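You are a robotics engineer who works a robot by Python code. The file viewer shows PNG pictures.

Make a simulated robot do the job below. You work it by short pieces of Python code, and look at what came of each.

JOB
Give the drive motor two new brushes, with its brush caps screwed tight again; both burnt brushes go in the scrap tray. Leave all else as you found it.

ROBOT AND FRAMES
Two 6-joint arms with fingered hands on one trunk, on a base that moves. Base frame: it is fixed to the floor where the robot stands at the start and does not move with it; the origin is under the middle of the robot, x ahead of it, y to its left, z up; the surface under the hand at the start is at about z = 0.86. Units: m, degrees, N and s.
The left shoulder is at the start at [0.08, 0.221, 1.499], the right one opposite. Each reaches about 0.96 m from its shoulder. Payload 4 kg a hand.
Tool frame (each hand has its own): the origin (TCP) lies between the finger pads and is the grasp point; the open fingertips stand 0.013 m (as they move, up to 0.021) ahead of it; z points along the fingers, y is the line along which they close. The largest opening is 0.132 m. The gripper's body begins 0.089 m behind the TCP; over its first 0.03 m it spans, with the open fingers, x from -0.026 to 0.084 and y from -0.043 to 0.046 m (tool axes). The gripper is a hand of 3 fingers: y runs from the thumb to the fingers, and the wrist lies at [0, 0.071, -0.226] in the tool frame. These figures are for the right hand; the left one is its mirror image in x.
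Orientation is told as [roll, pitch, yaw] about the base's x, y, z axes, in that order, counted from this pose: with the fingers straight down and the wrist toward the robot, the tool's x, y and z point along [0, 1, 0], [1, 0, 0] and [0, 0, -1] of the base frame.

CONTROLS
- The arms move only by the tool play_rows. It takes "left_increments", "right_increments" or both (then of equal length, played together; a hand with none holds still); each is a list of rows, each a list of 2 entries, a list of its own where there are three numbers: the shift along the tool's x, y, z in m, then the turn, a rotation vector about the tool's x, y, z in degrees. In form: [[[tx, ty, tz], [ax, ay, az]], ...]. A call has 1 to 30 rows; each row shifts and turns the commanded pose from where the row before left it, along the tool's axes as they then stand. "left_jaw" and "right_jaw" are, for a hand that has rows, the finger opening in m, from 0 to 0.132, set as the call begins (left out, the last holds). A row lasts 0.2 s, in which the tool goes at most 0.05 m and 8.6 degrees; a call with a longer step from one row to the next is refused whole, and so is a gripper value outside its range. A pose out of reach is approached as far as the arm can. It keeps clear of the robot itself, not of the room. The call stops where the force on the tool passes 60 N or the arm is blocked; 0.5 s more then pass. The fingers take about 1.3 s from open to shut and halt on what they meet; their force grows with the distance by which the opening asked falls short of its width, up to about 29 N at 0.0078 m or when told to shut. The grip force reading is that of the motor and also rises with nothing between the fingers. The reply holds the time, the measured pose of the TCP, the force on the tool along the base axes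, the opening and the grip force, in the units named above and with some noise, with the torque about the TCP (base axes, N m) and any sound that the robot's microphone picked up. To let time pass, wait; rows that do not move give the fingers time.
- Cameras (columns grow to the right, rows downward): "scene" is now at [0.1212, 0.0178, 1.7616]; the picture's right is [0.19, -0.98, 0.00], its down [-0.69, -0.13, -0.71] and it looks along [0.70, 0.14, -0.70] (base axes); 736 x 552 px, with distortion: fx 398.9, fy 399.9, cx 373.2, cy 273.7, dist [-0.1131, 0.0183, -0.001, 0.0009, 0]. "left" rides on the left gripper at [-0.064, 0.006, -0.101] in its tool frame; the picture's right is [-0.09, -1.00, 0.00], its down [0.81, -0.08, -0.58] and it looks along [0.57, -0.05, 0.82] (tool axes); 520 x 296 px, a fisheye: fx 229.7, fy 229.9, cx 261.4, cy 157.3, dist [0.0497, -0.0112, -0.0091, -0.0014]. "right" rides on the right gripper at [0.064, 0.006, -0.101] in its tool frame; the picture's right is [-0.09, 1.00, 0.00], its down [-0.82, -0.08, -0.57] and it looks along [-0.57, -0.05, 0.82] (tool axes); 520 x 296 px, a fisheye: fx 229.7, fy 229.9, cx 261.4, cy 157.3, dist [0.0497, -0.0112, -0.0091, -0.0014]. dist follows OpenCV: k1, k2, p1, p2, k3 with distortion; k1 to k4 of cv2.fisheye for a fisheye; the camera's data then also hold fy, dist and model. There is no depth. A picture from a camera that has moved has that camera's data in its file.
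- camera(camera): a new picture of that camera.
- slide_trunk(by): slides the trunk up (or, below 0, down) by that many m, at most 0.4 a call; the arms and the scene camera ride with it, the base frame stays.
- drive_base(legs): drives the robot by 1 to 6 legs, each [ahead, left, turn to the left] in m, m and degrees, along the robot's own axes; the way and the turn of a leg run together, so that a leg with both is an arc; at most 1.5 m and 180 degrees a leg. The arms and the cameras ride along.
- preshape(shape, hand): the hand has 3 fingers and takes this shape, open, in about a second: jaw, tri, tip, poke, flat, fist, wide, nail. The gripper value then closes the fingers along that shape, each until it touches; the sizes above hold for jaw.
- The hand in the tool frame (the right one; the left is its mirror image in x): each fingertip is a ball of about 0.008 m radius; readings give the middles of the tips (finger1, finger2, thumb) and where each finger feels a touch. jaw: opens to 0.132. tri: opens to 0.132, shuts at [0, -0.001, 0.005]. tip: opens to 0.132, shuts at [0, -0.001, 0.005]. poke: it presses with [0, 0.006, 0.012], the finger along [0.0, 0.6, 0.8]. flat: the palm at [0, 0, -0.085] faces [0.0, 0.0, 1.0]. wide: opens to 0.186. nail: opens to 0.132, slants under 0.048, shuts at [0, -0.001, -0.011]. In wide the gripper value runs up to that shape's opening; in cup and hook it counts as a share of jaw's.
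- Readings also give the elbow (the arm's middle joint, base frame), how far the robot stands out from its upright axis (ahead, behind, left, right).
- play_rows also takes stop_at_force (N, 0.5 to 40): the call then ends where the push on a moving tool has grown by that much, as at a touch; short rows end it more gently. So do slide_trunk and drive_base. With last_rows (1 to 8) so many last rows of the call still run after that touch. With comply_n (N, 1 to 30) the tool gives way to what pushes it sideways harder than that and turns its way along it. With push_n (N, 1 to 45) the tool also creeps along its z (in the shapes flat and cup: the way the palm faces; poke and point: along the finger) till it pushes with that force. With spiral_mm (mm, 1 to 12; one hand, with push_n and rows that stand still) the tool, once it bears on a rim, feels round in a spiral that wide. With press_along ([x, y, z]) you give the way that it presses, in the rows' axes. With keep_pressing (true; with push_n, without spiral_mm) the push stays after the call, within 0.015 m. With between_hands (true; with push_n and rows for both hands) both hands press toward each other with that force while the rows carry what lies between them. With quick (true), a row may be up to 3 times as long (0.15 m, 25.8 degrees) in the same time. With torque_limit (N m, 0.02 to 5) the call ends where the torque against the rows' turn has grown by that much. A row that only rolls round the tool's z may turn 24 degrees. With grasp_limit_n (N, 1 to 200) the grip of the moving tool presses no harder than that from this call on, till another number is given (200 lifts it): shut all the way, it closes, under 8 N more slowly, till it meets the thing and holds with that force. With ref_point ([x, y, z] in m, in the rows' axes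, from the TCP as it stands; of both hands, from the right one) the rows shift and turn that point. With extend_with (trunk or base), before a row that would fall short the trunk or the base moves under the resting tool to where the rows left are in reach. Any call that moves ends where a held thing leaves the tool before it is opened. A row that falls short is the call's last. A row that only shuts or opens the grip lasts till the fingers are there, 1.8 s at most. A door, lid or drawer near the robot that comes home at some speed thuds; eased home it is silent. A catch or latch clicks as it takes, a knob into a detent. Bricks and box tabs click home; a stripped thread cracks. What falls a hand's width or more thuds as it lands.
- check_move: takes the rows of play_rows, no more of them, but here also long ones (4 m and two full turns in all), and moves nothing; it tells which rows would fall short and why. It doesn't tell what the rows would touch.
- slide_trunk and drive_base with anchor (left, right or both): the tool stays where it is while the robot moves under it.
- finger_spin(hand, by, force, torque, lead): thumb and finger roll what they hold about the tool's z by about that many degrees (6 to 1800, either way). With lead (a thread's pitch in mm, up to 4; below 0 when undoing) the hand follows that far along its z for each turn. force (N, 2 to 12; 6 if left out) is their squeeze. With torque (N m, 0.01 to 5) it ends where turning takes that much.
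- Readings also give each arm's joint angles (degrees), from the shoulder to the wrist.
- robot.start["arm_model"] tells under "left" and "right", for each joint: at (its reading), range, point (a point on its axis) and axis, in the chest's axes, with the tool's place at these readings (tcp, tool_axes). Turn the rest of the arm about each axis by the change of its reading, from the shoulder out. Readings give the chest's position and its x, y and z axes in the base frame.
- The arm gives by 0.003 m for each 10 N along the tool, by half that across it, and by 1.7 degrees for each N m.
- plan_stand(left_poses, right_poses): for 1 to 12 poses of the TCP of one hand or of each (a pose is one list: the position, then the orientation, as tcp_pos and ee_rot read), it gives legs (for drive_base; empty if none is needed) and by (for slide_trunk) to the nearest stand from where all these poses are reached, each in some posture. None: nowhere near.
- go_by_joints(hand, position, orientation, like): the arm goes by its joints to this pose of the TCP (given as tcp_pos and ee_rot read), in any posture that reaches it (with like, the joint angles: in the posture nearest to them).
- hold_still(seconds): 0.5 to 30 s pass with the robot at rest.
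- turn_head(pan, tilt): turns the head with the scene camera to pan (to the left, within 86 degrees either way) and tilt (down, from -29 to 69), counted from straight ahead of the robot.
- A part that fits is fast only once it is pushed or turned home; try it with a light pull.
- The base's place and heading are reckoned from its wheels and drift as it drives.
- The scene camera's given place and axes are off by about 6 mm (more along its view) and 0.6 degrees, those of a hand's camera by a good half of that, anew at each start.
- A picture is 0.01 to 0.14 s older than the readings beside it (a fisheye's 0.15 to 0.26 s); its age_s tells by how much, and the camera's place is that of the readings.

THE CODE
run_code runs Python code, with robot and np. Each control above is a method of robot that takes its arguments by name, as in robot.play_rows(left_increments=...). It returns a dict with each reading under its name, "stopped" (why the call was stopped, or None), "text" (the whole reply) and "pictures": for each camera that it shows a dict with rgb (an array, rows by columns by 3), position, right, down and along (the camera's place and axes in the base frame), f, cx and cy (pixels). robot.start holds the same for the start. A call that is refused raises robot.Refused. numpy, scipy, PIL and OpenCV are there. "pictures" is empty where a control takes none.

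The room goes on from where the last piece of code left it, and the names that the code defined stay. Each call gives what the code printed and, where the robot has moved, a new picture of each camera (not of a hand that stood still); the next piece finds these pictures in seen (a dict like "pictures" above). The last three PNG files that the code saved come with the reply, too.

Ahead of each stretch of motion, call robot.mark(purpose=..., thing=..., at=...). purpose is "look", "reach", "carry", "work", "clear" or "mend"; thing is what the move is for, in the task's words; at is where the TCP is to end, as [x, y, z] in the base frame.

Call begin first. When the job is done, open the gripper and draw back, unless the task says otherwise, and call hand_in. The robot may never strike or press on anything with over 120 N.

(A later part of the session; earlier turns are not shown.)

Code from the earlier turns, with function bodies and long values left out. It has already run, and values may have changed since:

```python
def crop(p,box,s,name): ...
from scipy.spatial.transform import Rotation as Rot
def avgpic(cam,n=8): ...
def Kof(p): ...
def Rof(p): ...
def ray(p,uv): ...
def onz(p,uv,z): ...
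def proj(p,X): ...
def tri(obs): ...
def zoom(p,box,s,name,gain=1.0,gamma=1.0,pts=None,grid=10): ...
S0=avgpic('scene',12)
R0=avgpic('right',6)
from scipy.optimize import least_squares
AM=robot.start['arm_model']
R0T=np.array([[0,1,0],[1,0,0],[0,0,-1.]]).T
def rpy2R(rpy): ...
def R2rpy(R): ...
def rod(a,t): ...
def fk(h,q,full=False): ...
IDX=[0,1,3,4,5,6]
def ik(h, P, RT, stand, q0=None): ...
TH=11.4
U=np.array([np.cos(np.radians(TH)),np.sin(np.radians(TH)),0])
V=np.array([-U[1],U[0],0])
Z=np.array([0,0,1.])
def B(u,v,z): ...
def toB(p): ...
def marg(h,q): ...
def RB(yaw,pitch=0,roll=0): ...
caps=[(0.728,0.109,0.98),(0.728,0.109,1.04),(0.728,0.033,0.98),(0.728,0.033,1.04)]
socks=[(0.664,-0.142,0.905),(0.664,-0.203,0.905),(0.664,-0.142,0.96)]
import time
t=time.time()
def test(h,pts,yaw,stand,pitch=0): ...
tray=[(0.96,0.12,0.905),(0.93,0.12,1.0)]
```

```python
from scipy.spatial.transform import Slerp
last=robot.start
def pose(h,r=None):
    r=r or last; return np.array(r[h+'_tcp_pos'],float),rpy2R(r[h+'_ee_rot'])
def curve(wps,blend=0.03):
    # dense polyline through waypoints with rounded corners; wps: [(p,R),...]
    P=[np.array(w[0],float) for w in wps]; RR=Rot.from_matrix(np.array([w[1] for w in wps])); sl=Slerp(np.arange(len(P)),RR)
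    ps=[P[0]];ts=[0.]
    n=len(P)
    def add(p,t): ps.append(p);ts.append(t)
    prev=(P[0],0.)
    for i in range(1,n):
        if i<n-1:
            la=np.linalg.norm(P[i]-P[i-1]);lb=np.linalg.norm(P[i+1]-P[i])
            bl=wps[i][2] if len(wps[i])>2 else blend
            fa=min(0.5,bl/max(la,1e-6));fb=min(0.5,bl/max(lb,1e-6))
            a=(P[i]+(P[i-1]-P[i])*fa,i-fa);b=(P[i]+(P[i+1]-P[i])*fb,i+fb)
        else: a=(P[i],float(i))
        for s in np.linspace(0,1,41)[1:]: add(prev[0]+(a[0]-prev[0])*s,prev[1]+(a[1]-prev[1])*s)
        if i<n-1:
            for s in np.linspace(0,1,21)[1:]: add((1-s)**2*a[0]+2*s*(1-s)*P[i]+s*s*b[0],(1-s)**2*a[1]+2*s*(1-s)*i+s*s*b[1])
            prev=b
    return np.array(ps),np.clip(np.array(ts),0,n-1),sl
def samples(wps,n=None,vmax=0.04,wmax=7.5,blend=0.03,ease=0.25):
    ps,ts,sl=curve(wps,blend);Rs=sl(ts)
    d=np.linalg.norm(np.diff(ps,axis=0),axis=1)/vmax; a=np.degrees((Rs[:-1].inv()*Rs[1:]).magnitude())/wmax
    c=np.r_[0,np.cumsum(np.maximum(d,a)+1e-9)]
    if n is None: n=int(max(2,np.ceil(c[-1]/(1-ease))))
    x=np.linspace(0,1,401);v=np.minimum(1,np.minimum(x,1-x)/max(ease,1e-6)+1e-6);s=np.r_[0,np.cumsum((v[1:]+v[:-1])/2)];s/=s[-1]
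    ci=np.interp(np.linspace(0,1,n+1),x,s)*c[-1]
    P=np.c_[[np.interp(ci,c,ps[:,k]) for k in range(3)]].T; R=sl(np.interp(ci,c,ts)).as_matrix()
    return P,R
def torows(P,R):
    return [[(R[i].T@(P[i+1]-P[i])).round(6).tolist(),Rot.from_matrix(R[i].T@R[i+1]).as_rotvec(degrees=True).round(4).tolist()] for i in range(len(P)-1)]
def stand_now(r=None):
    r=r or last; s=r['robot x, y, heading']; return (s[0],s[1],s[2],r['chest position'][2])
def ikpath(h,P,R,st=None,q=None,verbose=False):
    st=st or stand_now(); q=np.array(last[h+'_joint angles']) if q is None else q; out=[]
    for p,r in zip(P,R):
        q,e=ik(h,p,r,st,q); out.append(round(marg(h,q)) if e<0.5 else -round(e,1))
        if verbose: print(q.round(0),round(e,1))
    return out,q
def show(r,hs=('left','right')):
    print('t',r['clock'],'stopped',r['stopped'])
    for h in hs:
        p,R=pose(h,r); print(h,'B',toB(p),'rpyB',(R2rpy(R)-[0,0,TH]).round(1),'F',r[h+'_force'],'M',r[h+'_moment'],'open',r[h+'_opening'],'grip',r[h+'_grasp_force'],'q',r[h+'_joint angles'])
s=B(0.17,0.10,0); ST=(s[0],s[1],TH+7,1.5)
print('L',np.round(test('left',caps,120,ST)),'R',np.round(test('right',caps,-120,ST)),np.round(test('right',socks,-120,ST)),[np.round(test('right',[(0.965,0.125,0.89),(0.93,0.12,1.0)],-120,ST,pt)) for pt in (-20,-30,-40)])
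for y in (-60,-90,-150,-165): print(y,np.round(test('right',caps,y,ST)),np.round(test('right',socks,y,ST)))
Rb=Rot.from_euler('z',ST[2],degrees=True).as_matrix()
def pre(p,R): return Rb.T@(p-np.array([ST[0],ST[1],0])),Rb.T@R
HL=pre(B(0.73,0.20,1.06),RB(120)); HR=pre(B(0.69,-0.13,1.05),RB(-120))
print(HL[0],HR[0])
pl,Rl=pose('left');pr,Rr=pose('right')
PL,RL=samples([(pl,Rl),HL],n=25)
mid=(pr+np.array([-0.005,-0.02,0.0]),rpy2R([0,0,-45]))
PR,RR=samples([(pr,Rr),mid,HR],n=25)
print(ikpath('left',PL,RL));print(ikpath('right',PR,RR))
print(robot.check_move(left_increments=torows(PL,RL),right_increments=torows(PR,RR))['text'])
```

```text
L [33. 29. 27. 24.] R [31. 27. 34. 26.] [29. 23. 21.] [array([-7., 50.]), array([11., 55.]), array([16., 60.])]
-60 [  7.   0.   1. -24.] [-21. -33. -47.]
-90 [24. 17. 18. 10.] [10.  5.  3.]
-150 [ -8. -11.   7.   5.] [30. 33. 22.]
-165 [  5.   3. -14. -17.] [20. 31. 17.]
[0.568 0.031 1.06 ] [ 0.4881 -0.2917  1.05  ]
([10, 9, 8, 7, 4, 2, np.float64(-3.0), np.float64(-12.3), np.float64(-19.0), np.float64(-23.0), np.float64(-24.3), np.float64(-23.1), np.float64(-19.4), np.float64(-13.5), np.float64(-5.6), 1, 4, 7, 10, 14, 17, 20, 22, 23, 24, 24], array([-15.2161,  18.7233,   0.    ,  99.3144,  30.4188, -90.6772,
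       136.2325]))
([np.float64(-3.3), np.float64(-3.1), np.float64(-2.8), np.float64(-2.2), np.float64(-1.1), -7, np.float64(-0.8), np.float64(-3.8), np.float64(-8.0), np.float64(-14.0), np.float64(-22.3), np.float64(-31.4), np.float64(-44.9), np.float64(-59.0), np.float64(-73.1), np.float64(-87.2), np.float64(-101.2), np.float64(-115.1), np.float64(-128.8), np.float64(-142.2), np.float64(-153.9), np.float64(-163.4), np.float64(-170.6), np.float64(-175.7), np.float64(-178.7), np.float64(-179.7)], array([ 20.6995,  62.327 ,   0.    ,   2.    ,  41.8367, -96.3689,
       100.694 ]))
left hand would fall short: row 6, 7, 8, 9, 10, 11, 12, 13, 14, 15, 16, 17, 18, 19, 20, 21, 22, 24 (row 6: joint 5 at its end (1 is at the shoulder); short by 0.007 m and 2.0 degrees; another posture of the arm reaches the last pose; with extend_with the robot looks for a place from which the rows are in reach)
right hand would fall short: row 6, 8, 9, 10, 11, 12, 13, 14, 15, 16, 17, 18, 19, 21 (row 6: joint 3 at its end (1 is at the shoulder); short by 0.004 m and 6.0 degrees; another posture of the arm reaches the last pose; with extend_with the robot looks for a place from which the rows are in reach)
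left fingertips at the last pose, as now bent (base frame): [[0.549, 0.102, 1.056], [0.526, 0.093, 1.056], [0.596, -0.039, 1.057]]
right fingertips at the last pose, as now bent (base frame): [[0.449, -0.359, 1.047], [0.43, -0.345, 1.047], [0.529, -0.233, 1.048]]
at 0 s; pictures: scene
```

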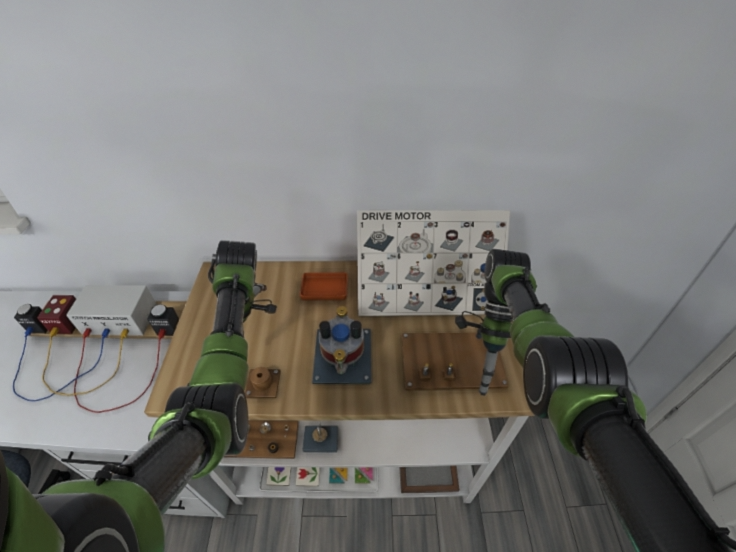

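```python
def fkw(h,q,st):
    Rb=Rot.from_euler('z',st[2],degrees=True).as_matrix(); c=np.array([st[0],st[1],st[3]])+Rb@np.array([0.007,0.002,0])
    p,r=fk(h,q); return c+Rb@p,Rb@r
def easeS(n,ease=0.25):
    x=np.linspace(0,1,401);v=np.minimum(1,np.minimum(x,1-x)/ease+1e-6);s=np.r_[0,np.cumsum((v[1:]+v[:-1])/2)];s/=s[-1]; return np.interp(np.linspace(0,1,n+1),x,s)
def jpath(h,tgt,n,seed,bump=None):
    st=stand_now(); q0=np.array(last[h+'_joint angles']); q1,e=ik(h,tgt[0],tgt[1],st,seed); print(h,q0,q1.round(1),e)
    p0,R0_=pose(h); pm,Rm=fkw(h,q0,st); dp=p0-pm; dr=Rot.from_matrix(R0_@Rm.T).as_rotvec()
    P=[];R=[]
    for s in easeS(n):
        q=q0+(q1-q0)*s+(0 if bump is None else np.array(bump)*np.sin(np.pi*s))
        p,r=fkw(h,q,st);P.append(p+dp*(1-s));R.append(Rot.from_rotvec(dr*(1-s)).as_matrix()@r)
    return np.array(P),np.array(R)
PL,RL=jpath('left',HL,26,[0,30,0,80,30,-80,130])
PR,RR=jpath('right',HR,26,[0,30,0,80,-30,-80,-130])
for i in range(0,27,2): print(toB(PL[i]),R2rpy(RL[i]).round(0),toB(PR[i]),R2rpy(RR[i]).round(0))
rl,rr=torows(PL,RL),torows(PR,RR)
print(max(np.linalg.norm(r[1]) for r in rl+rr),max(np.linalg.norm(r[0]) for r in rl+rr))
print(robot.check_move(left_increments=rl,right_increments=rr)['text'])
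```

```text
left [  17.8   35.9    0.    60.8  -12.8 -106.3  -17. ] [-15.2  18.7   0.   99.3  30.4 -90.7 136.2] 1.6293640422813778e-11
right [  -7.4   58.1    0.    17.9    5.2 -115.5    7.9] [ -17.6  -24.7    0.   126.6  -32.6  -43.5 -172. ] 208.06682418416923
[0.7631 0.299  0.9874] [ 11. -27.  -3.] [ 0.6296 -0.2646  0.9846] [-0.  0. -0.]
[0.7658 0.2942 0.9892] [ 11. -28.  -1.] [ 0.6334 -0.2611  0.9775] [ 1. -2.  2.]
[0.7726 0.2798 0.9946] [ 11. -31.   4.] [ 0.6425 -0.2505  0.9583] [ 5. -7. 10.]
[0.7796 0.2555 1.0037] [  9. -36.  14.] [ 0.6501 -0.2326  0.9324] [  8. -15.  23.]
[0.7809 0.2232 1.0145] [  3. -40.  29.] [ 0.6451 -0.211   0.9083] [  7. -25.  42.]
[0.7738 0.1891 1.0233] [ -5. -41.  45.] [ 0.6239 -0.194   0.8916] [  0. -30.  66.]
[0.7587 0.1529 1.0296] [-12. -39.  61.] [ 0.5903 -0.1854  0.8807] [ -9. -30.  91.]
[0.7362 0.1142 1.0336] [-17. -33.  75.] [ 0.5495 -0.1877  0.8758] [-15. -23. 114.]
[0.7069 0.0727 1.0365] [-18. -26.  86.] [ 0.5074 -0.2016  0.8796] [-15. -12. 134.]
[0.6712 0.0285 1.0397] [-16. -17.  95.] [ 0.4686 -0.2257  0.8962] [-10.   0. 152.]
[ 0.6298 -0.0173  1.0451] [-11.  -9. 103.] [ 0.436 -0.256  0.93 ] [  2.  11. 169.]
[ 0.5939 -0.0533  1.0521] [ -6.  -4. 109.] [ 0.4146 -0.2808  0.9707] [  14.   18. -176.]
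[ 0.5708 -0.0748  1.0578] [ -1.  -1. 112.] [ 0.4029 -0.2949  1.0016] [  23.   20. -167.]
[ 0.5629 -0.0819  1.06  ] [ -0.   0. 113.] [ 0.3992 -0.2993  1.013 ] [  27.   21. -164.]
11.466210855814575 0.03129804602527129
every row is in reach
left fingertips at the last pose, as now bent (base frame): [[0.548, 0.103, 1.056], [0.526, 0.093, 1.056], [0.596, -0.039, 1.057]]
right fingertips at the last pose, as now bent (base frame): [[0.382, -0.248, 0.99], [0.38, -0.226, 0.98], [0.515, -0.199, 1.038]]
at 0 s; pictures: scene
```

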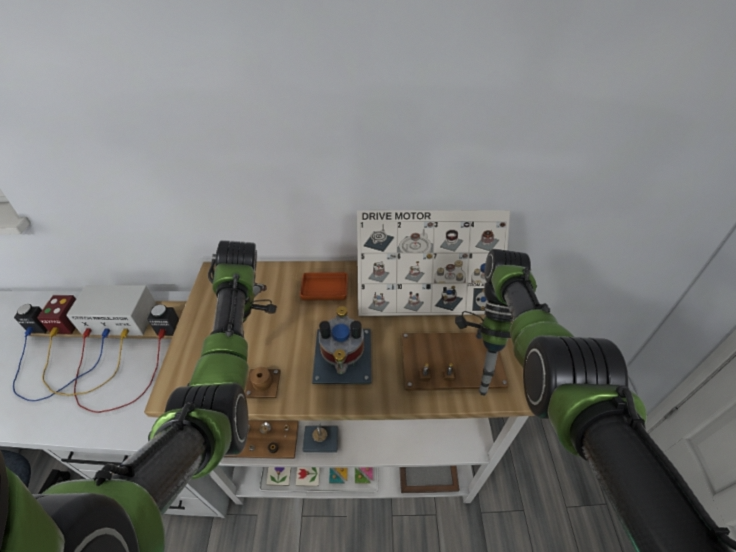

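```python
def RY(yaw,pitch=0,roll=0):  # bench frame: yaw first, then lean about the bench axes
    return Rot.from_euler('z',TH,degrees=True).as_matrix()@Rot.from_euler('xy',[roll,pitch],degrees=True).as_matrix()@rpy2R([0,0,yaw])
HL=(B(0.725,0.19,1.06),RY(120)); HR=(B(0.69,-0.13,1.05),RY(-120))
def leanpath(h,tgt,n,lean):
    p0,R0_=pose(h); sl=Slerp([0,1],Rot.from_matrix([R0_,tgt[1]])); P=[];R=[]
    for s in easeS(n,0.2):
        P.append(p0+(tgt[0]-p0)*s); R.append(Rot.from_rotvec(np.array([0,1,0])*lean*np.sin(np.pi*s),degrees=True).as_matrix()@sl(s).as_matrix())
    return np.array(P),np.array(R)
PL,RL=leanpath('left',HL,23,-3);PR,RR=leanpath('right',HR,23,-8)
print(ikpath('left',PL,RL));print(ikpath('right',PR,RR))
rl,rr=torows(PL,RL),torows(PR,RR)
print(max(np.linalg.norm(r[1]) for r in rl+rr),max(np.linalg.norm(r[0]) for r in rl+rr))
print(robot.check_move(left_increments=rl,right_increments=rr)['text'])
for h,H,sd in (('left',HL,[0,30,0,80,30,-80,130]),('right',HR,[0,30,0,80,-30,-80,130])):
    q=sd
    for s in np.linspace(0,1,5):
        q,e=ik(h,H[0],H[1],(ST[0]*s,ST[1]*s,ST[2]*s,1.5),q); print(h,q.round(0),round(e,1))
```

```text
([10, 9, 9, 7, 6, 4, 3, 3, 2, 2, 3, 4, 5, 7, 9, 11, 13, 15, 18, 20, 22, 24, 24, 25], array([ 16.5048,  32.5806,   0.    ,  77.0756,  35.6419, -90.3558,
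       121.4496]))
([np.float64(-3.3), np.float64(-2.9), np.float64(-1.7), 2, np.float64(-1.2), np.float64(-3.4), np.float64(-4.1), np.float64(-2.1), 1, 3, 5, 8, 11, 14, 17, 20, 23, 26, 29, 32, 34, 35, 36, 36], array([-15.2064,  41.5718,   0.    ,  59.6436,  33.0275, -78.5461,
       123.8019]))
7.248676514371434 0.008769004732579406
right hand would fall short: row 4, 5, 6, 7, 8, 9, 10, 11, 12, 13, 14, 15, 16, 17, 18, 19, 20, 21 (row 4: joint 3 at its end (1 is at the shoulder); short by 0.007 m and 5.0 degrees; another posture of the arm reaches the last pose; with extend_with the robot looks for a place from which the rows are in reach)
left fingertips at the last pose, as now bent (base frame): [[0.632, 0.392, 1.056], [0.614, 0.376, 1.056], [0.721, 0.272, 1.057]]
right fingertips at the last pose, as now bent (base frame): [[0.685, -0.067, 1.048], [0.663, -0.059, 1.048], [0.721, 0.079, 1.049]]
left [ 16.  32.   0.  77.  36. -90. 121.] 0.0
left [  8.  28.   0.  85.  34. -91. 126.] 0.0
left [  0.  24.   0.  91.  33. -91. 130.] 0.0
left [ -8.  21.   0.  96.  32. -91. 134.] 0.0
left [-17.  18.   0. 100.  30. -90. 137.] 0.0
right [-15.  41.   0.  60.  33. -79. 124.] 0.0
right [ -8.  30.   0.  79.  33. -87. 126.] 0.0
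right [ -0.  21.   0.  94.  35. -93. 127.] 0.0
right [  9.  13.   0. 106.  37. -98. 126.] 0.0
right [  19.    5.    0.  116.   39. -103.  123.] 0.0
at 0 s; pictures: scene
```

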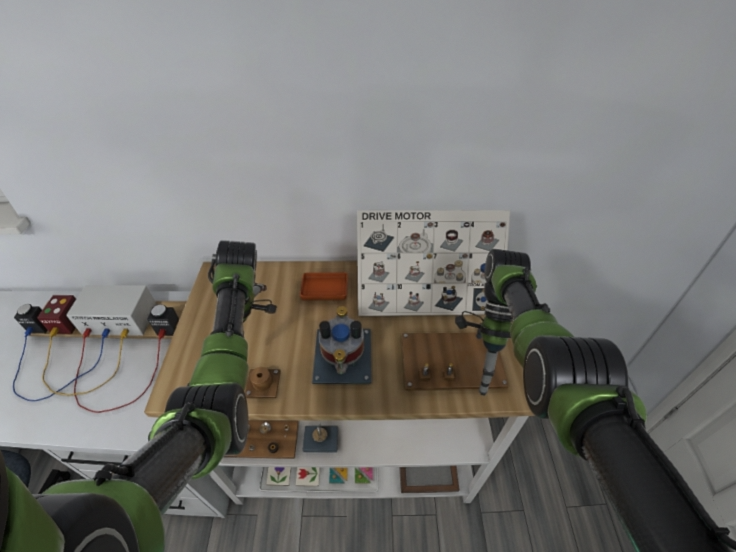

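```python
robot.mark(purpose='reach',thing='brush cap',at=HL[0].tolist())
last=robot.preshape(shape='tip',hand='left'); print(last['text'])
def leanpath(h,tgt,n,lean,sk=1):
    p0,R0_=pose(h); sl=Slerp([0,1],Rot.from_matrix([R0_,tgt[1]])); P=[];R=[]
    for s in easeS(n,0.2):
        P.append(p0+(tgt[0]-p0)*s); R.append(Rot.from_rotvec(np.array([0,1,0])*lean*np.sin(np.pi*s**sk),degrees=True).as_matrix()@sl(s).as_matrix())
    return np.array(P),np.array(R)
PL,RL=leanpath('left',HL,23,-6);PR,RR=leanpath('right',HR,23,-17,0.75)
print(ikpath('left',PL,RL));print(ikpath('right',PR,RR))
rl,rr=torows(PL,RL),torows(PR,RR)
print(max(np.linalg.norm(r[1]) for r in rl+rr),max(np.linalg.norm(r[0]) for r in rl+rr))
print(robot.check_move(left_increments=rl,right_increments=rr)['text'])
```

```text
clock: 0.9
left_tcp_pos: [0.689, 0.4441, 0.9878]
left_ee_rot: [10.6, -26.6, -2.5]
left_force: [0.5, -1.0, 0.3]
left_moment: [0.0, -0.03, 0.03]
left_opening: 0.1319
left_grasp_force: 0.0
left_shape: tip
left_fingertips: [[-0.0121, 0.0747, 0.0045], [0.0123, 0.0745, 0.0051], [-0.0004, -0.0751, 0.0035]]
left_joint angles: [17.8, 36.0, 0.0, 61.0, -12.8, -106.5, -17.1]
left_elbow: [0.3185, 0.2958, 1.2181]
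right_tcp_pos: [0.6696, -0.1345, 0.9845]
right_ee_rot: [-0.1, 0.2, 0.0]
right_force: [0.4, -0.3, 0.6]
right_moment: [-0.01, 0.02, -0.02]
right_opening: 0.1318
right_grasp_force: 0.1
right_shape: jaw
right_fingertips: [[0.0122, 0.0736, 0.005], [-0.0124, 0.0742, 0.0048], [-0.0004, -0.0741, 0.0041]]
right_joint angles: [-7.4, 58.4, 0.0, 17.5, 5.2, -115.5, 8.0]
right_elbow: [0.417, -0.1763, 1.3341]
trunk travel left (down, up): [-0.752, 0.088]
robot x, y, heading: [-0.001, -0.0008, -0.0]
stands out: [0.799, 0.29, 0.466, 0.3]
chest position: [0.0054, 0.001, 1.4969]
chest axes: [[1.0, 0.0, -0.0038], [0.0, 1.0, -0.0008], [0.0038, 0.0008, 1.0]]
head pan, tilt: [11.0, 44.3]
([9, 9, 8, 7, 6, 5, 4, 3, 3, 3, 4, 5, 6, 8, 9, 11, 14, 16, 18, 20, 22, 23, 24, 24], array([ 16.5047,  32.664 ,   0.    ,  77.2934,  35.6433, -90.6005,
       121.6252]))
([np.float64(-3.1), -2, np.float64(-3.8), np.float64(-9.3), np.float64(-13.9), np.float64(-14.2), np.float64(-8.1), 0, 3, 5, 8, 11, 13, 16, 19, 22, 24, 27, 30, 32, 34, 35, 36, 36], array([-15.2063,  41.6115,   0.    ,  59.923 ,  32.9927, -78.8136,
       123.9791]))
7.296224845767845 0.008750761395444399
right hand would fall short: row 2, 3, 4, 5, 6, 7, 8, 9, 10, 12, 14, 16, 18, 20 (row 2: joint 3 at its end (1 is at the shoulder); short by 0.003 m and 3.0 degrees; another posture of the arm reaches the last pose; with extend_with the robot looks for a place from which the rows are in reach)
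left fingertips at the last pose, as now bent (base frame): [[0.632, 0.391, 1.055], [0.614, 0.376, 1.055], [0.721, 0.272, 1.057]]
right fingertips at the last pose, as now bent (base frame): [[0.685, -0.067, 1.048], [0.663, -0.059, 1.048], [0.721, 0.078, 1.049]]
at 1 s; pictures: scene
```

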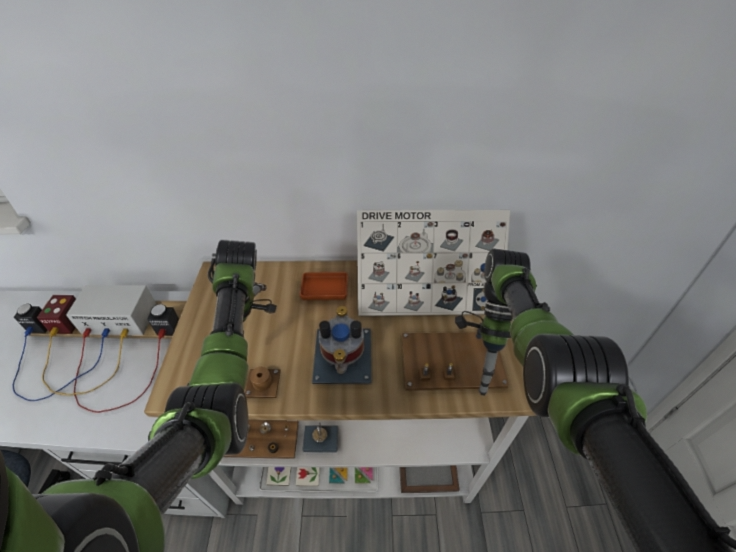

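```python
PR,RR=jpath('right',HR,23,[-15,41,0,60,33,-79,124],bump=[0,0,0,0,0,0,0])
tips=np.array([[0.012,0.074,0.013],[-0.012,0.074,0.013],[0,-0.075,0.013]])
for i in range(0,24,2): print(toB(PR[i]),R2rpy(RR[i]).round(0),(PR[i]+tips@RR[i].T)[:,2].min().round(3))
rr=torows(PR,RR)
print(max(np.linalg.norm(r[1]) for r in rl+rr),max(np.linalg.norm(r[0]) for r in rl+rr))
print(robot.check_move(left_increments=rl,right_increments=rr)['text'])
```

```text
right [  -7.4   58.4    0.    17.5    5.2 -115.5    8. ] [-15.2  41.6   0.   59.9  33.  -78.8 124. ] 3.9947689090447335e-13
[ 0.6298 -0.2642  0.9845] [-0.  0. -0.] 0.971
[ 0.6343 -0.2642  0.9842] [-1. -1. -2.] 0.97
[ 0.6469 -0.264   0.984 ] [-3. -5. -7.] 0.965
[ 0.6647 -0.2622  0.986 ] [ -4. -10. -17.] 0.96
[ 0.6801 -0.2572  0.9911] [ -4. -15. -30.] 0.959
[ 0.6903 -0.2486  0.9978] [ -2. -18. -43.] 0.962
[ 0.6958 -0.2354  1.0053] [  1. -19. -57.] 0.969
[ 0.6975 -0.2172  1.0136] [  4. -17. -71.] 0.979
[ 0.6966 -0.1938  1.023 ] [  5. -13. -84.] 0.994
[ 0.694 -0.166  1.034] [  4.  -7. -96.] 1.012
[ 0.6916 -0.1435  1.0437] [   2.   -3. -104.] 1.027
[ 0.6902 -0.1315  1.0493] [   0.   -0. -108.] 1.036
7.296224845767845 0.015301315662386681
every row is in reach
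left fingertips at the last pose, as now bent (base frame): [[0.632, 0.391, 1.055], [0.614, 0.376, 1.055], [0.721, 0.272, 1.057]]
right fingertips at the last pose, as now bent (base frame): [[0.685, -0.067, 1.048], [0.662, -0.059, 1.048], [0.721, 0.078, 1.049]]
at 1 s; pictures: scene
```

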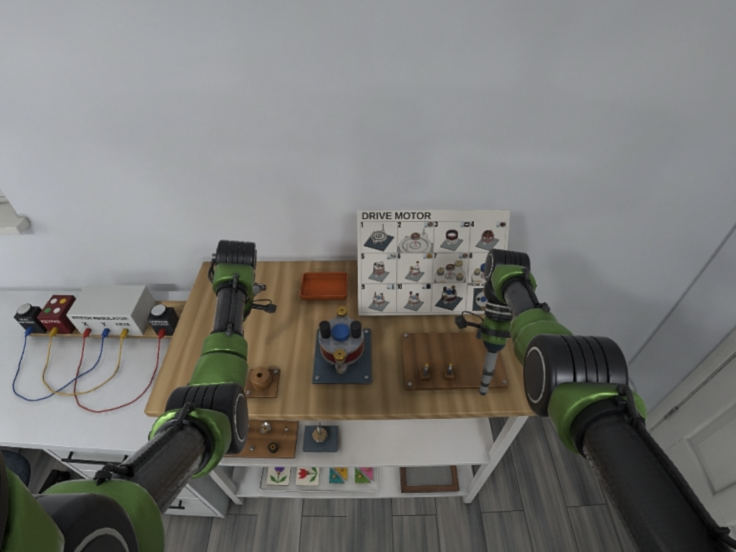

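```python
last=robot.play_rows(left_increments=rl,right_increments=rr,left_jaw=0.045); show(last); print(last['left_fingertips'],last['chest position'])
```

```text
t 6.8 stopped None
left B [0.7232 0.1887 1.0607] rpyB [ -0.2   0.1 120.1] F [0.0, -0.4, -0.5] M [0.0, 0.0, -0.01] open 0.044 grip 0.1 q [16.4, 31.9, 0.0, 79.3, 35.6, -91.2, 122.3]
right B [ 0.6847 -0.1302  1.053 ] rpyB [   0.     0.  -120.2] F [-0.6, 0.2, 0.2] M [-0.01, 0.03, -0.04] open 0.1318 grip 0.0 q [-15.2, 39.9, 0.0, 64.1, 32.7, -80.5, 125.2]
[[-0.0119, 0.03, 0.005], [0.012, 0.0297, 0.0046], [-0.0009, -0.0307, 0.004]] [0.0057, 0.0017, 1.4988]
at 7 s; pictures: scene, right, left
```

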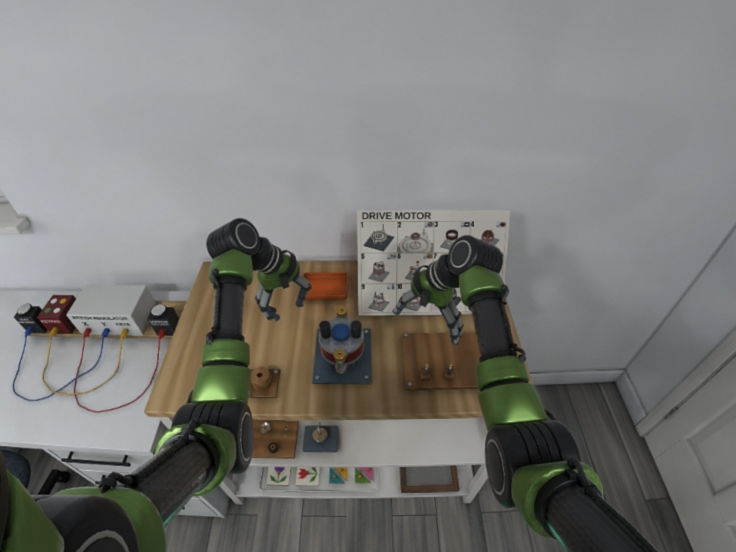

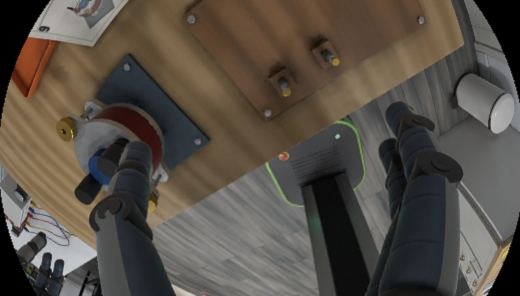

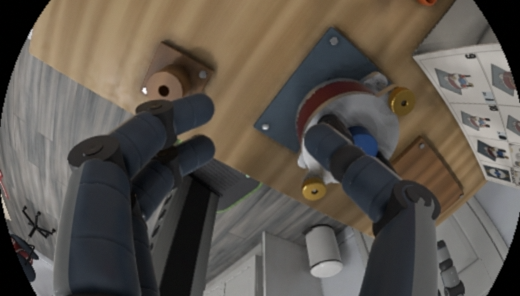

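```python
S1=avgpic('scene',10); R1=avgpic('right',8); L1=avgpic('left',8); st1=last
zoom(R1,(255,30,355,110),12,'a.png',1.6,0.8)
zoom(R1,(45,45,215,220),7,'b.png',1.6,0.75)
zoom(L1,(245,20,425,210),6,'c.png',1.5,0.75)
```

```text
at 7 s; pictures: a.png, b.png, c.png
```

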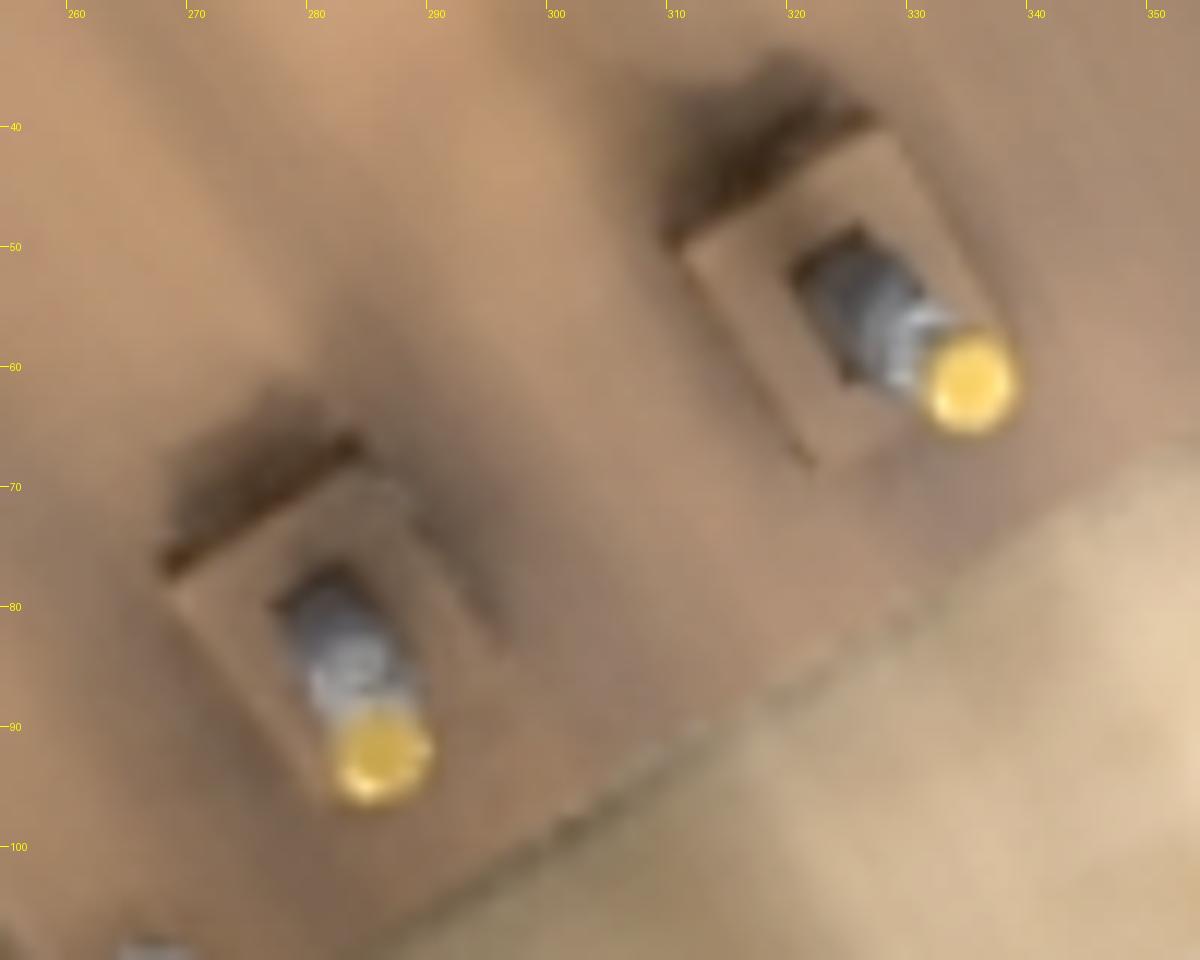

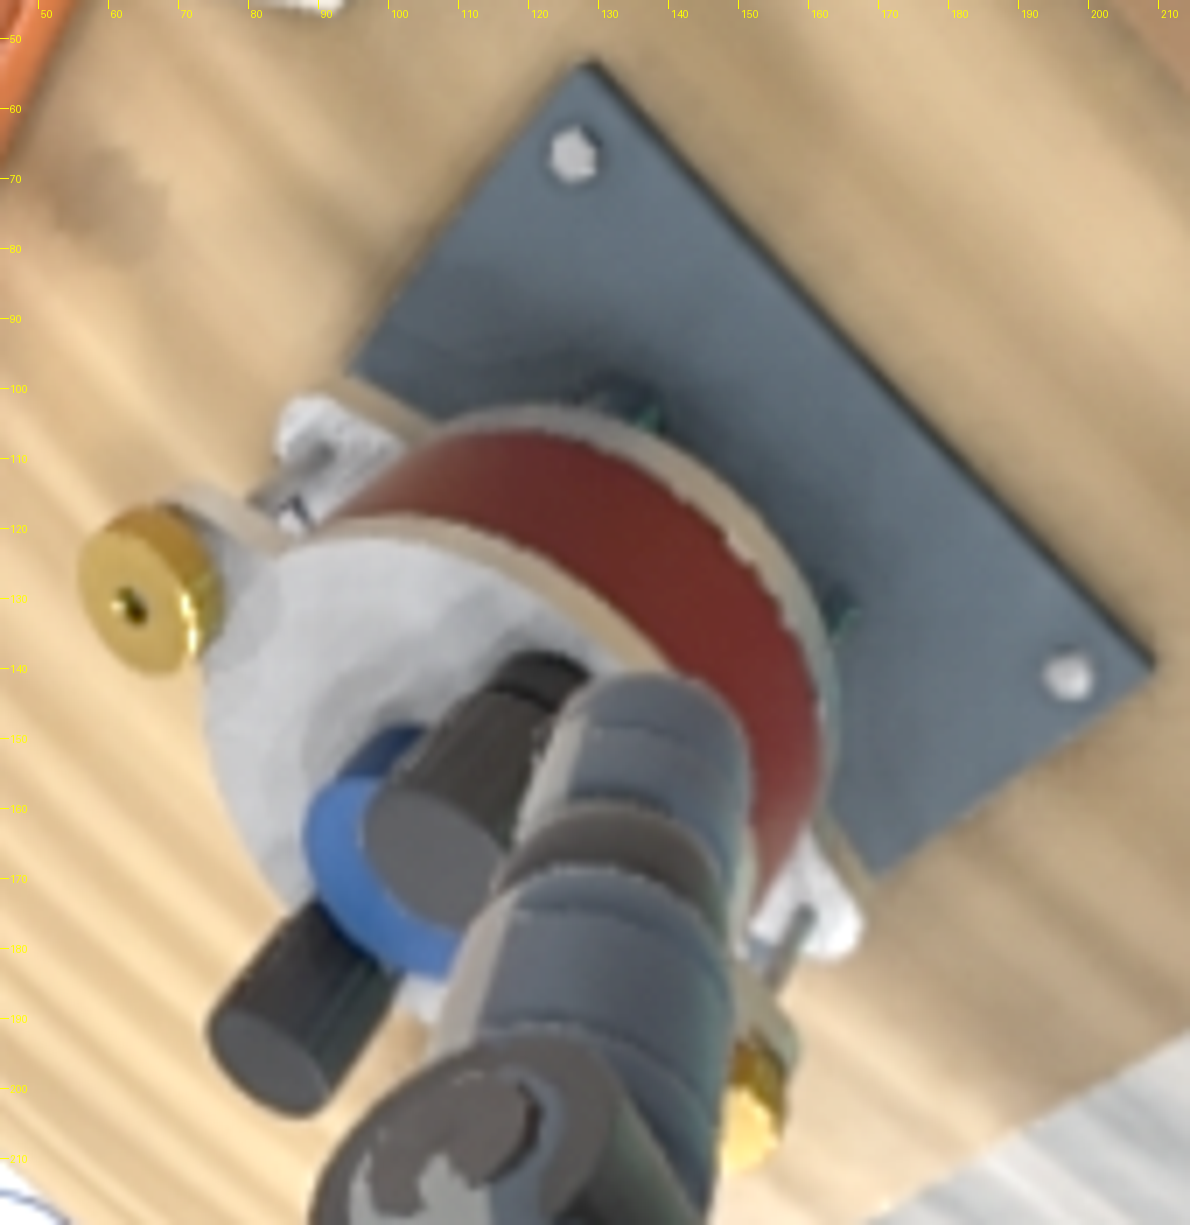

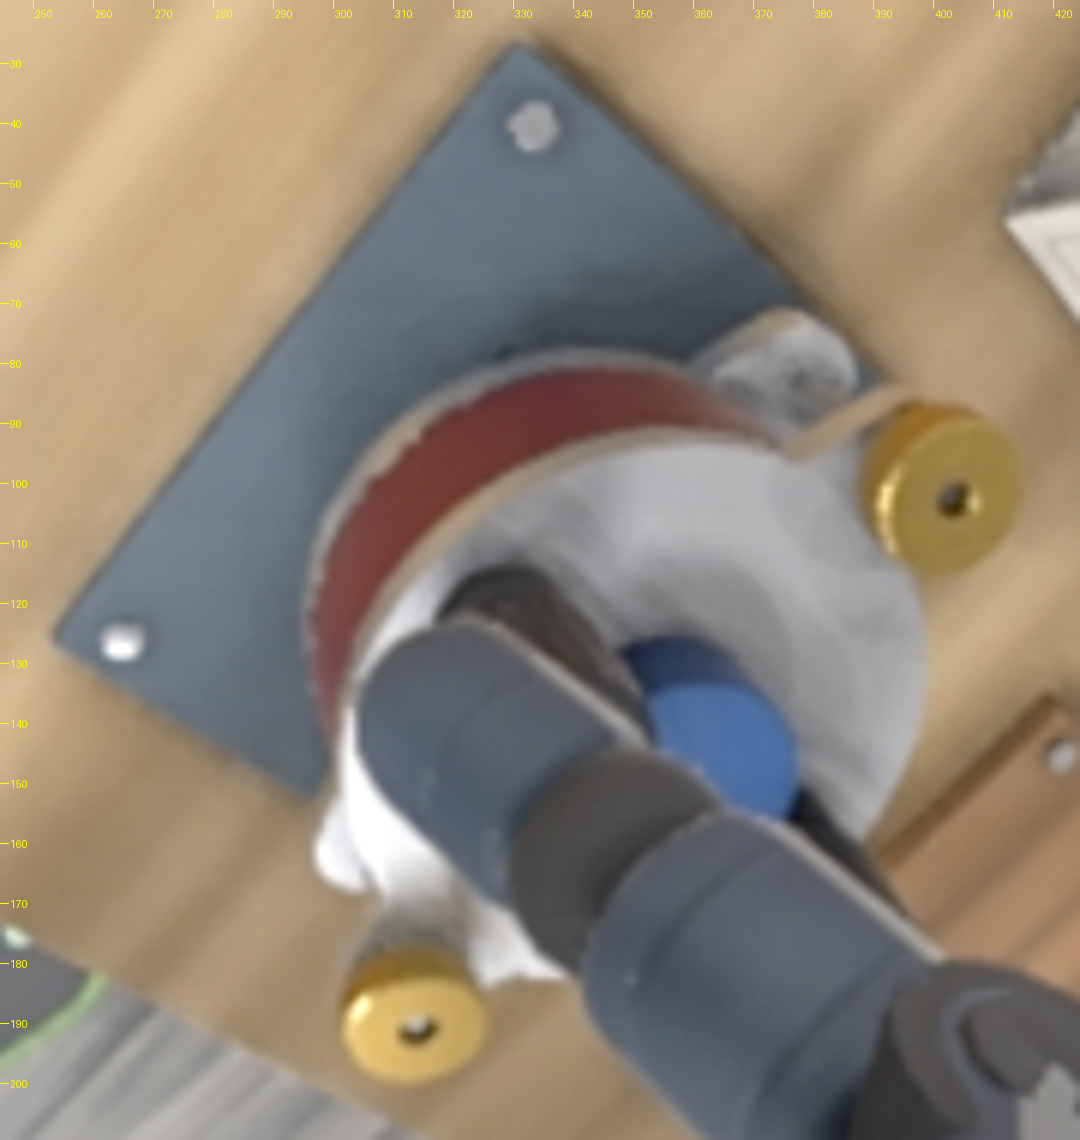

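```python
def T(name,obs):
    X,e=tri(obs); print(name,toB(X),[tuple(x) for x in np.array(e).tolist()]); return X
T('rear nut',[(R1,(63.3,131.0)),(L1,(403.3,102.3))])
T('rear nut',[(R1,(63.3,131.0)),(L1,(403.3,102.3)),(S0,(341.4,310))])
T('front nut',[(L1,(313.7,190.7)),(S0,(339,353.5))])
T('capL',[(R1,(83,196.5)),(S0,(324.3,325.3))])
T('capR',[(R1,(107,167.3)),(S0,(355.5,324.8))])
T('blue',[(R1,(102,169.5)),(S0,(340.2,330))])
T('screwBR',[(R1,(126.5,66.7)),(S0,(366,331))])
T('screwFR',[(R1,(197.2,141.2)),(S0,(366,376.8))])
T('screwFL',[(L1,(264.8,126.3)),(S0,(316.6,377.2))])
T('boardBL screw',[(L1,(421.3,145.5)),(R1,(191,19)),(S0,(405.6,335.4))])
T('b1',[(R1,(286.3,92.3)),(S0,(426.3,364.3))])
T('b2',[(R1,(335.4,61.4)),(S0,(450.6,364))])
T('b2',[(R1,(335.4,61.4)),(R0,(281.6,5.8))])
T('sock corner',[(R1,(328.2,39.8)),(R0,(297.8,16.8))])
for uv in [(328.2,39.8),(311,50.3),(322.5,68.5),(320.5,52.3),(326,48.5),(325.3,61),(331.3,54)]: print(uv,toB(onz(R1,uv,0.882)))
for uv in [(265.3,25.4),(297.8,16.8),(269,4),(272,14),(278,12.5),(287,9.5)]: print(uv,toB(onz(R0,uv,0.882)))
zoom(R0,(250,0,310,35),18,'a.png',1.5,0.8,grid=5)
zoom(S1,(350,205,520,325),7,'b.png',1.3,1.0)
zoom(L1,(420,20,520,200),6,'c.png',1.3,1.0)
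```

```text
rear nut [0.7973 0.0713 0.9682] [(-0.9, -0.8), (-1.2, 0.8)]
rear nut [0.7968 0.0716 0.9674] [(-0.3, -0.7), (-1.9, 0.7), (0.1, -0.5)]
front nut [0.6597 0.0705 0.969 ] [(-0.4, -0.1), (0.2, -0.2)]
capL [0.7256 0.1089 0.9927] [(0.3, -0.1), (-0.1, -0.2)]
capR [0.7272 0.0327 0.9916] [(-0.0, -0.0), (-0.0, -0.0)]
blue [0.7287 0.0714 0.9687] [(-0.2, 0.0), (0.0, 0.1)]
screwBR [0.802  0.0087 0.8674] [(-0.6, 0.0), (0.1, 0.2)]
screwFR [0.6547 0.0072 0.8695] [(-1.0, 0.2), (0.4, 0.3)]
screwFL [0.6537 0.1344 0.8706] [(0.3, 0.1), (-0.2, 0.1)]
boardBL screw [ 0.7858 -0.1018  0.8707] [(-1.5, 0.3), (-1.1, -0.6), (0.5, -0.5)]
b1 [ 0.6581 -0.1428  0.9207] [(-2.1, 0.7), (0.9, 0.2)]
b2 [ 0.6584 -0.2033  0.9211] [(-2.3, 1.0), (1.0, -0.1)]
b2 [ 0.6611 -0.203   0.9314] [(-0.8, 1.0), (1.3, 1.6)]
sock corner [ 0.6742 -0.2142  0.8931] [(-0.7, 0.8), (0.8, 1.3)]
(328.2, 39.8) [ 0.6719 -0.2173  0.882 ]
(311, 50.3) [ 0.6719 -0.1935  0.882 ]
(322.5, 68.5) [ 0.6455 -0.1939  0.882 ]
(320.5, 52.3) [ 0.6639 -0.2018  0.882 ]
(326, 48.5) [ 0.6643 -0.2098  0.882 ]
(325.3, 61) [ 0.6517 -0.2015  0.882 ]
(331.3, 54) [ 0.6553 -0.212   0.882 ]
(265.3, 25.4) [ 0.6473 -0.2137  0.882 ]
(297.8, 16.8) [ 0.6753 -0.2136  0.882 ]
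(269, 4) [ 0.6553 -0.1971  0.882 ]
(272, 14) [ 0.6553 -0.2059  0.882 ]
(278, 12.5) [ 0.6604 -0.206   0.882 ]
(287, 9.5) [ 0.6682 -0.2054  0.882 ]
at 7 s; pictures: a.png, b.png, c.png
```

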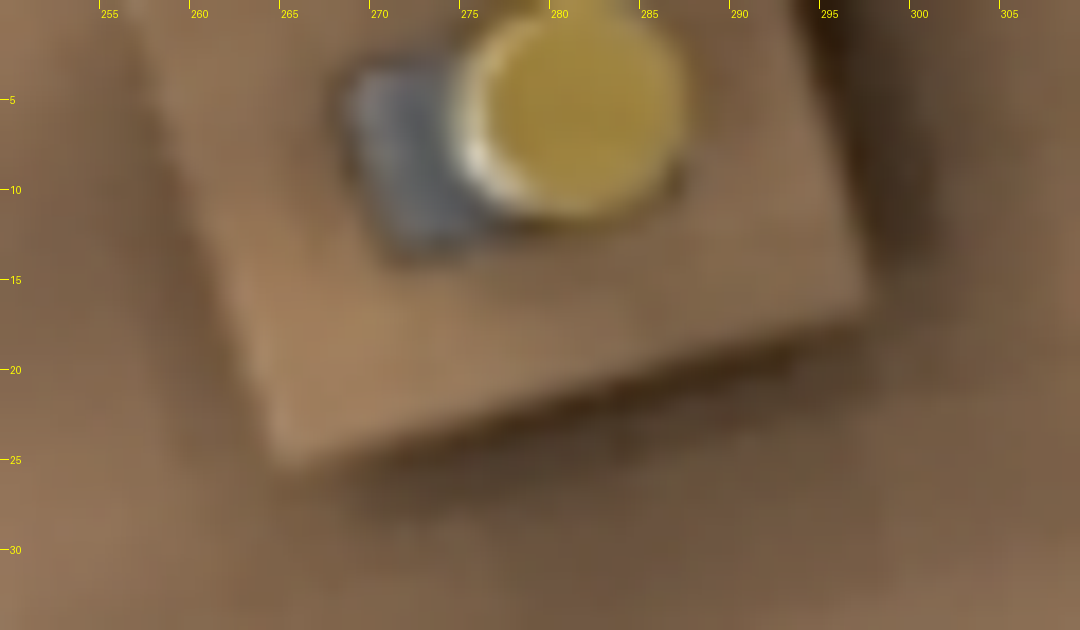

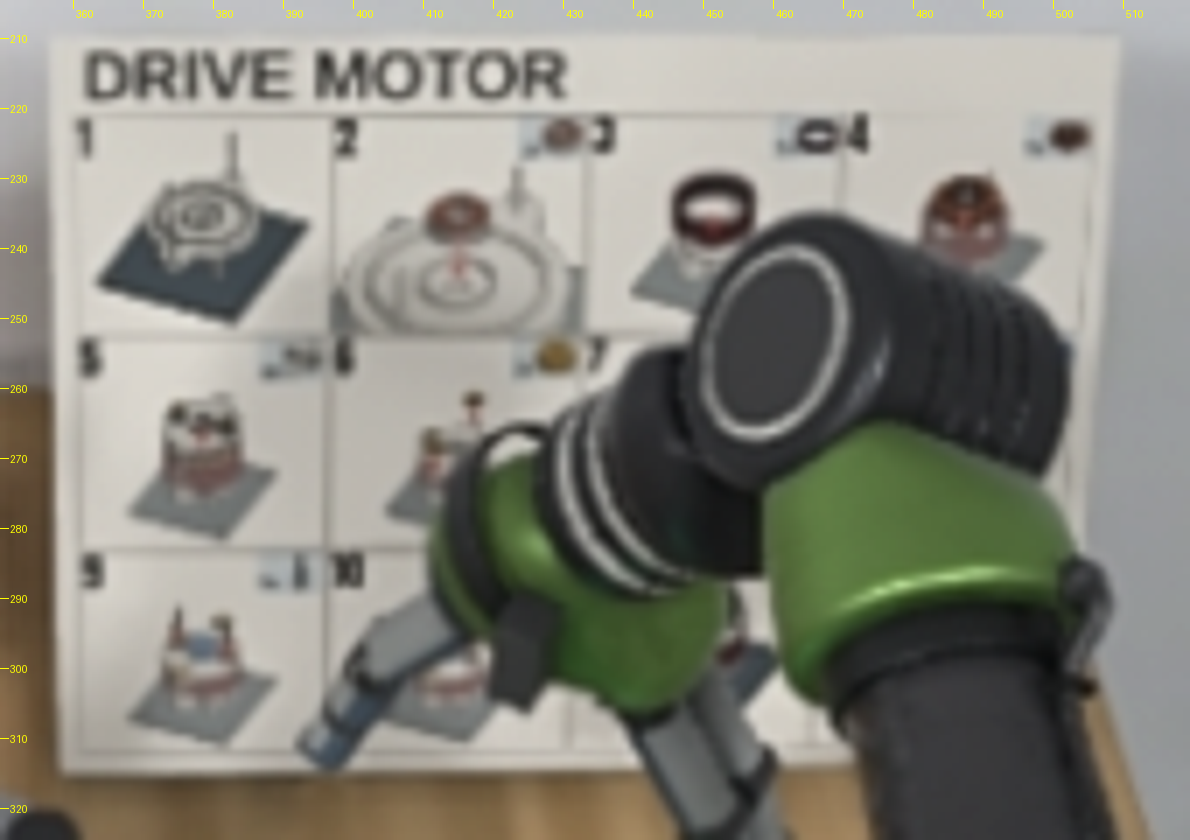

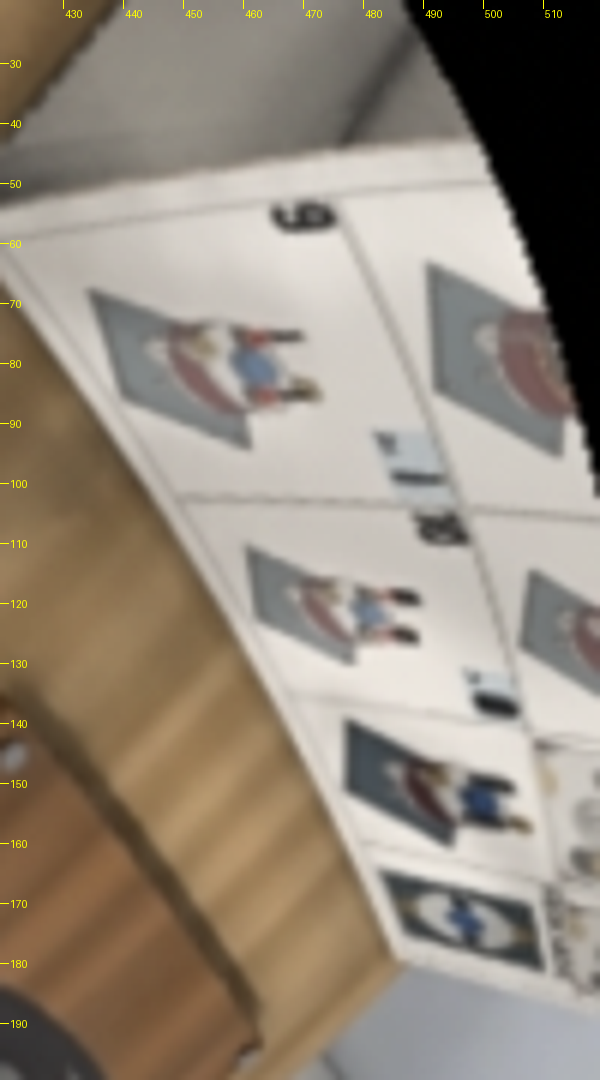

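```python
def tm(h,p,R,st):
    q,e=ik(h,B(*p),R,st,[0,35,0,70,30,-80,110]); return marg(h,q) if e<0.5 else -e
for su,sv,hd in [(0.17,0.10,7),(0.17,0.06,7),(0.17,0.06,0),(0.17,0.03,7),(0.18,0.08,3)]:
  for cz in [1.5,1.55]:
    s=B(su,sv,0); st=(s[0],s[1],TH+hd,cz)
    print((su,sv,hd,cz),'Rsock',np.round([tm('right',p,RY(-90),st) for p in [(0.658,-0.143,0.9),(0.658,-0.203,0.9),(0.658,-0.203,0.95)]]),
      'Rhold',np.round([tm('right',p,RY(-90),st) for p in [(0.727,0.033,1.03),(0.727,0.109,1.03),(0.68,-0.05,1.03)]]),
      'tray',np.round([tm('right',(0.96,0.125,0.90),RY(-100,pt),st) for pt in (-20,-30,-45)]),
      'LcapL',np.round([tm('left',(0.727,0.109,0.985),RY(y),st) for y in (45,60,100,140)]),'LcapR',np.round([tm('left',(0.727,0.033,0.985),RY(y),st) for y in (45,60,100,140)]))
```

```text
(0.17, 0.1, 7, 1.5) Rsock [10.  6. -2.] Rhold [12. 18.  3.] tray [-8. 15. 24.] LcapL [ 2.  9. 31. 11.] LcapR [ 9. 16. 37.  3.]
(0.17, 0.1, 7, 1.55) Rsock [17. 12.  6.] Rhold [18. 24.  9.] tray [-33. -21. -14.] LcapL [ 9. 16. 37. 13.] LcapR [17. 23. 44.  5.]
(0.17, 0.06, 7, 1.5) Rsock [14.  9.  2.] Rhold [15. 21.  7.] tray [-17.  -2.  15.] LcapL [-6.  6. 28. 16.] LcapR [ 5. 13. 34.  7.]
(0.17, 0.06, 7, 1.55) Rsock [20. 15.  9.] Rhold [21. 27. 13.] tray [-42. -30. -24.] LcapL [ 5. 12. 34. 18.] LcapR [12. 19. 40.  9.]
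(0.17, 0.06, 0, 1.5) Rsock [16. 11.  5.] Rhold [17. 23.  8.] tray [-38. -24. -14.] LcapL [-16.   4.  26.  15.] LcapR [ 2. 10. 32.  7.]
(0.17, 0.06, 0, 1.55) Rsock [22. 17. 11.] Rhold [23. 29. 14.] tray [-63. -52. -46.] LcapL [ 3. 10. 32. 18.] LcapR [ 9. 17. 39.  8.]
(0.17, 0.03, 7, 1.5) Rsock [17. 11.  5.] Rhold [17. 23.  9.] tray [-24. -11.  -1.] LcapL [-16.   4.  25.  19.] LcapR [ 2. 10. 31. 11.]
(0.17, 0.03, 7, 1.55) Rsock [23. 18. 11.] Rhold [23. 30. 16.] tray [-50. -39. -33.] LcapL [ 3. 10. 32. 22.] LcapR [10. 16. 38. 13.]
(0.18, 0.08, 3, 1.5) Rsock [13.  8.  2.] Rhold [14. 20.  6.] tray [-17.  -2.  16.] LcapL [-8.  6. 28. 12.] LcapR [ 5. 13. 34.  4.]
(0.18, 0.08, 3, 1.55) Rsock [19. 15.  8.] Rhold [20. 26. 12.] tray [-42. -30. -24.] LcapL [ 5. 12. 34. 15.] LcapR [12. 19. 41.  5.]
at 7 s; pictures: none, as the robot has not moved
```

```python
s=B(0.17,0.09,0); hd=TH+7; th=np.radians(hd)
al=Rot.from_euler('z',-th/2).as_matrix()@s/(np.sin(th/2)/(th/2))
robot.mark(purpose='reach',thing='brush cap',at=pose('left')[0].tolist())
last=robot.drive_base(legs=[[float(al[0]),float(al[1]),hd]],anchor='both'); show(last); print(last['robot x, y, heading'],last['chest position'],last['head pan, tilt']); print(last['text'][:300])
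```

```text
t 11.3 stopped None
left B [0.7277 0.1879 1.0608] rpyB [ -0.1   0.  119.9] F [-0.4, 0.9, -0.1] M [-0.01, 0.02, 0.0] open 0.044 grip 0.1 q [-15.7, 17.7, 0.0, 101.9, 30.0, -91.4, 137.1]
right B [ 0.6883 -0.1335  1.0527] rpyB [   0.4    0.  -120. ] F [-0.2, 0.4, -0.2] M [0.02, -0.01, 0.01] open 0.1318 grip 0.0 q [18.3, 4.4, 0.0, 118.2, 38.8, -103.6, 124.3]
[0.1526, 0.1235, 18.1] [0.1562, 0.1237, 1.4989] [11.0, 44.3]
clock: 11.3
left_tcp_pos: [0.6762, 0.328, 1.0608]
left_ee_rot: [-0.1, 0.0, 131.3]
left_force: [-0.4, 0.9, -0.1]
left_moment: [-0.01, 0.02, 0.0]
left_opening: 0.044
left_grasp_force: 0.1
left_shape: tip
left_fingertips: [[-0.0119, 0.03, 0.005], [0.012, 0.0297, 0.0046], [-0.0009, -0.0307, 0.004]]
left
at 11 s; pictures: scene, left
```

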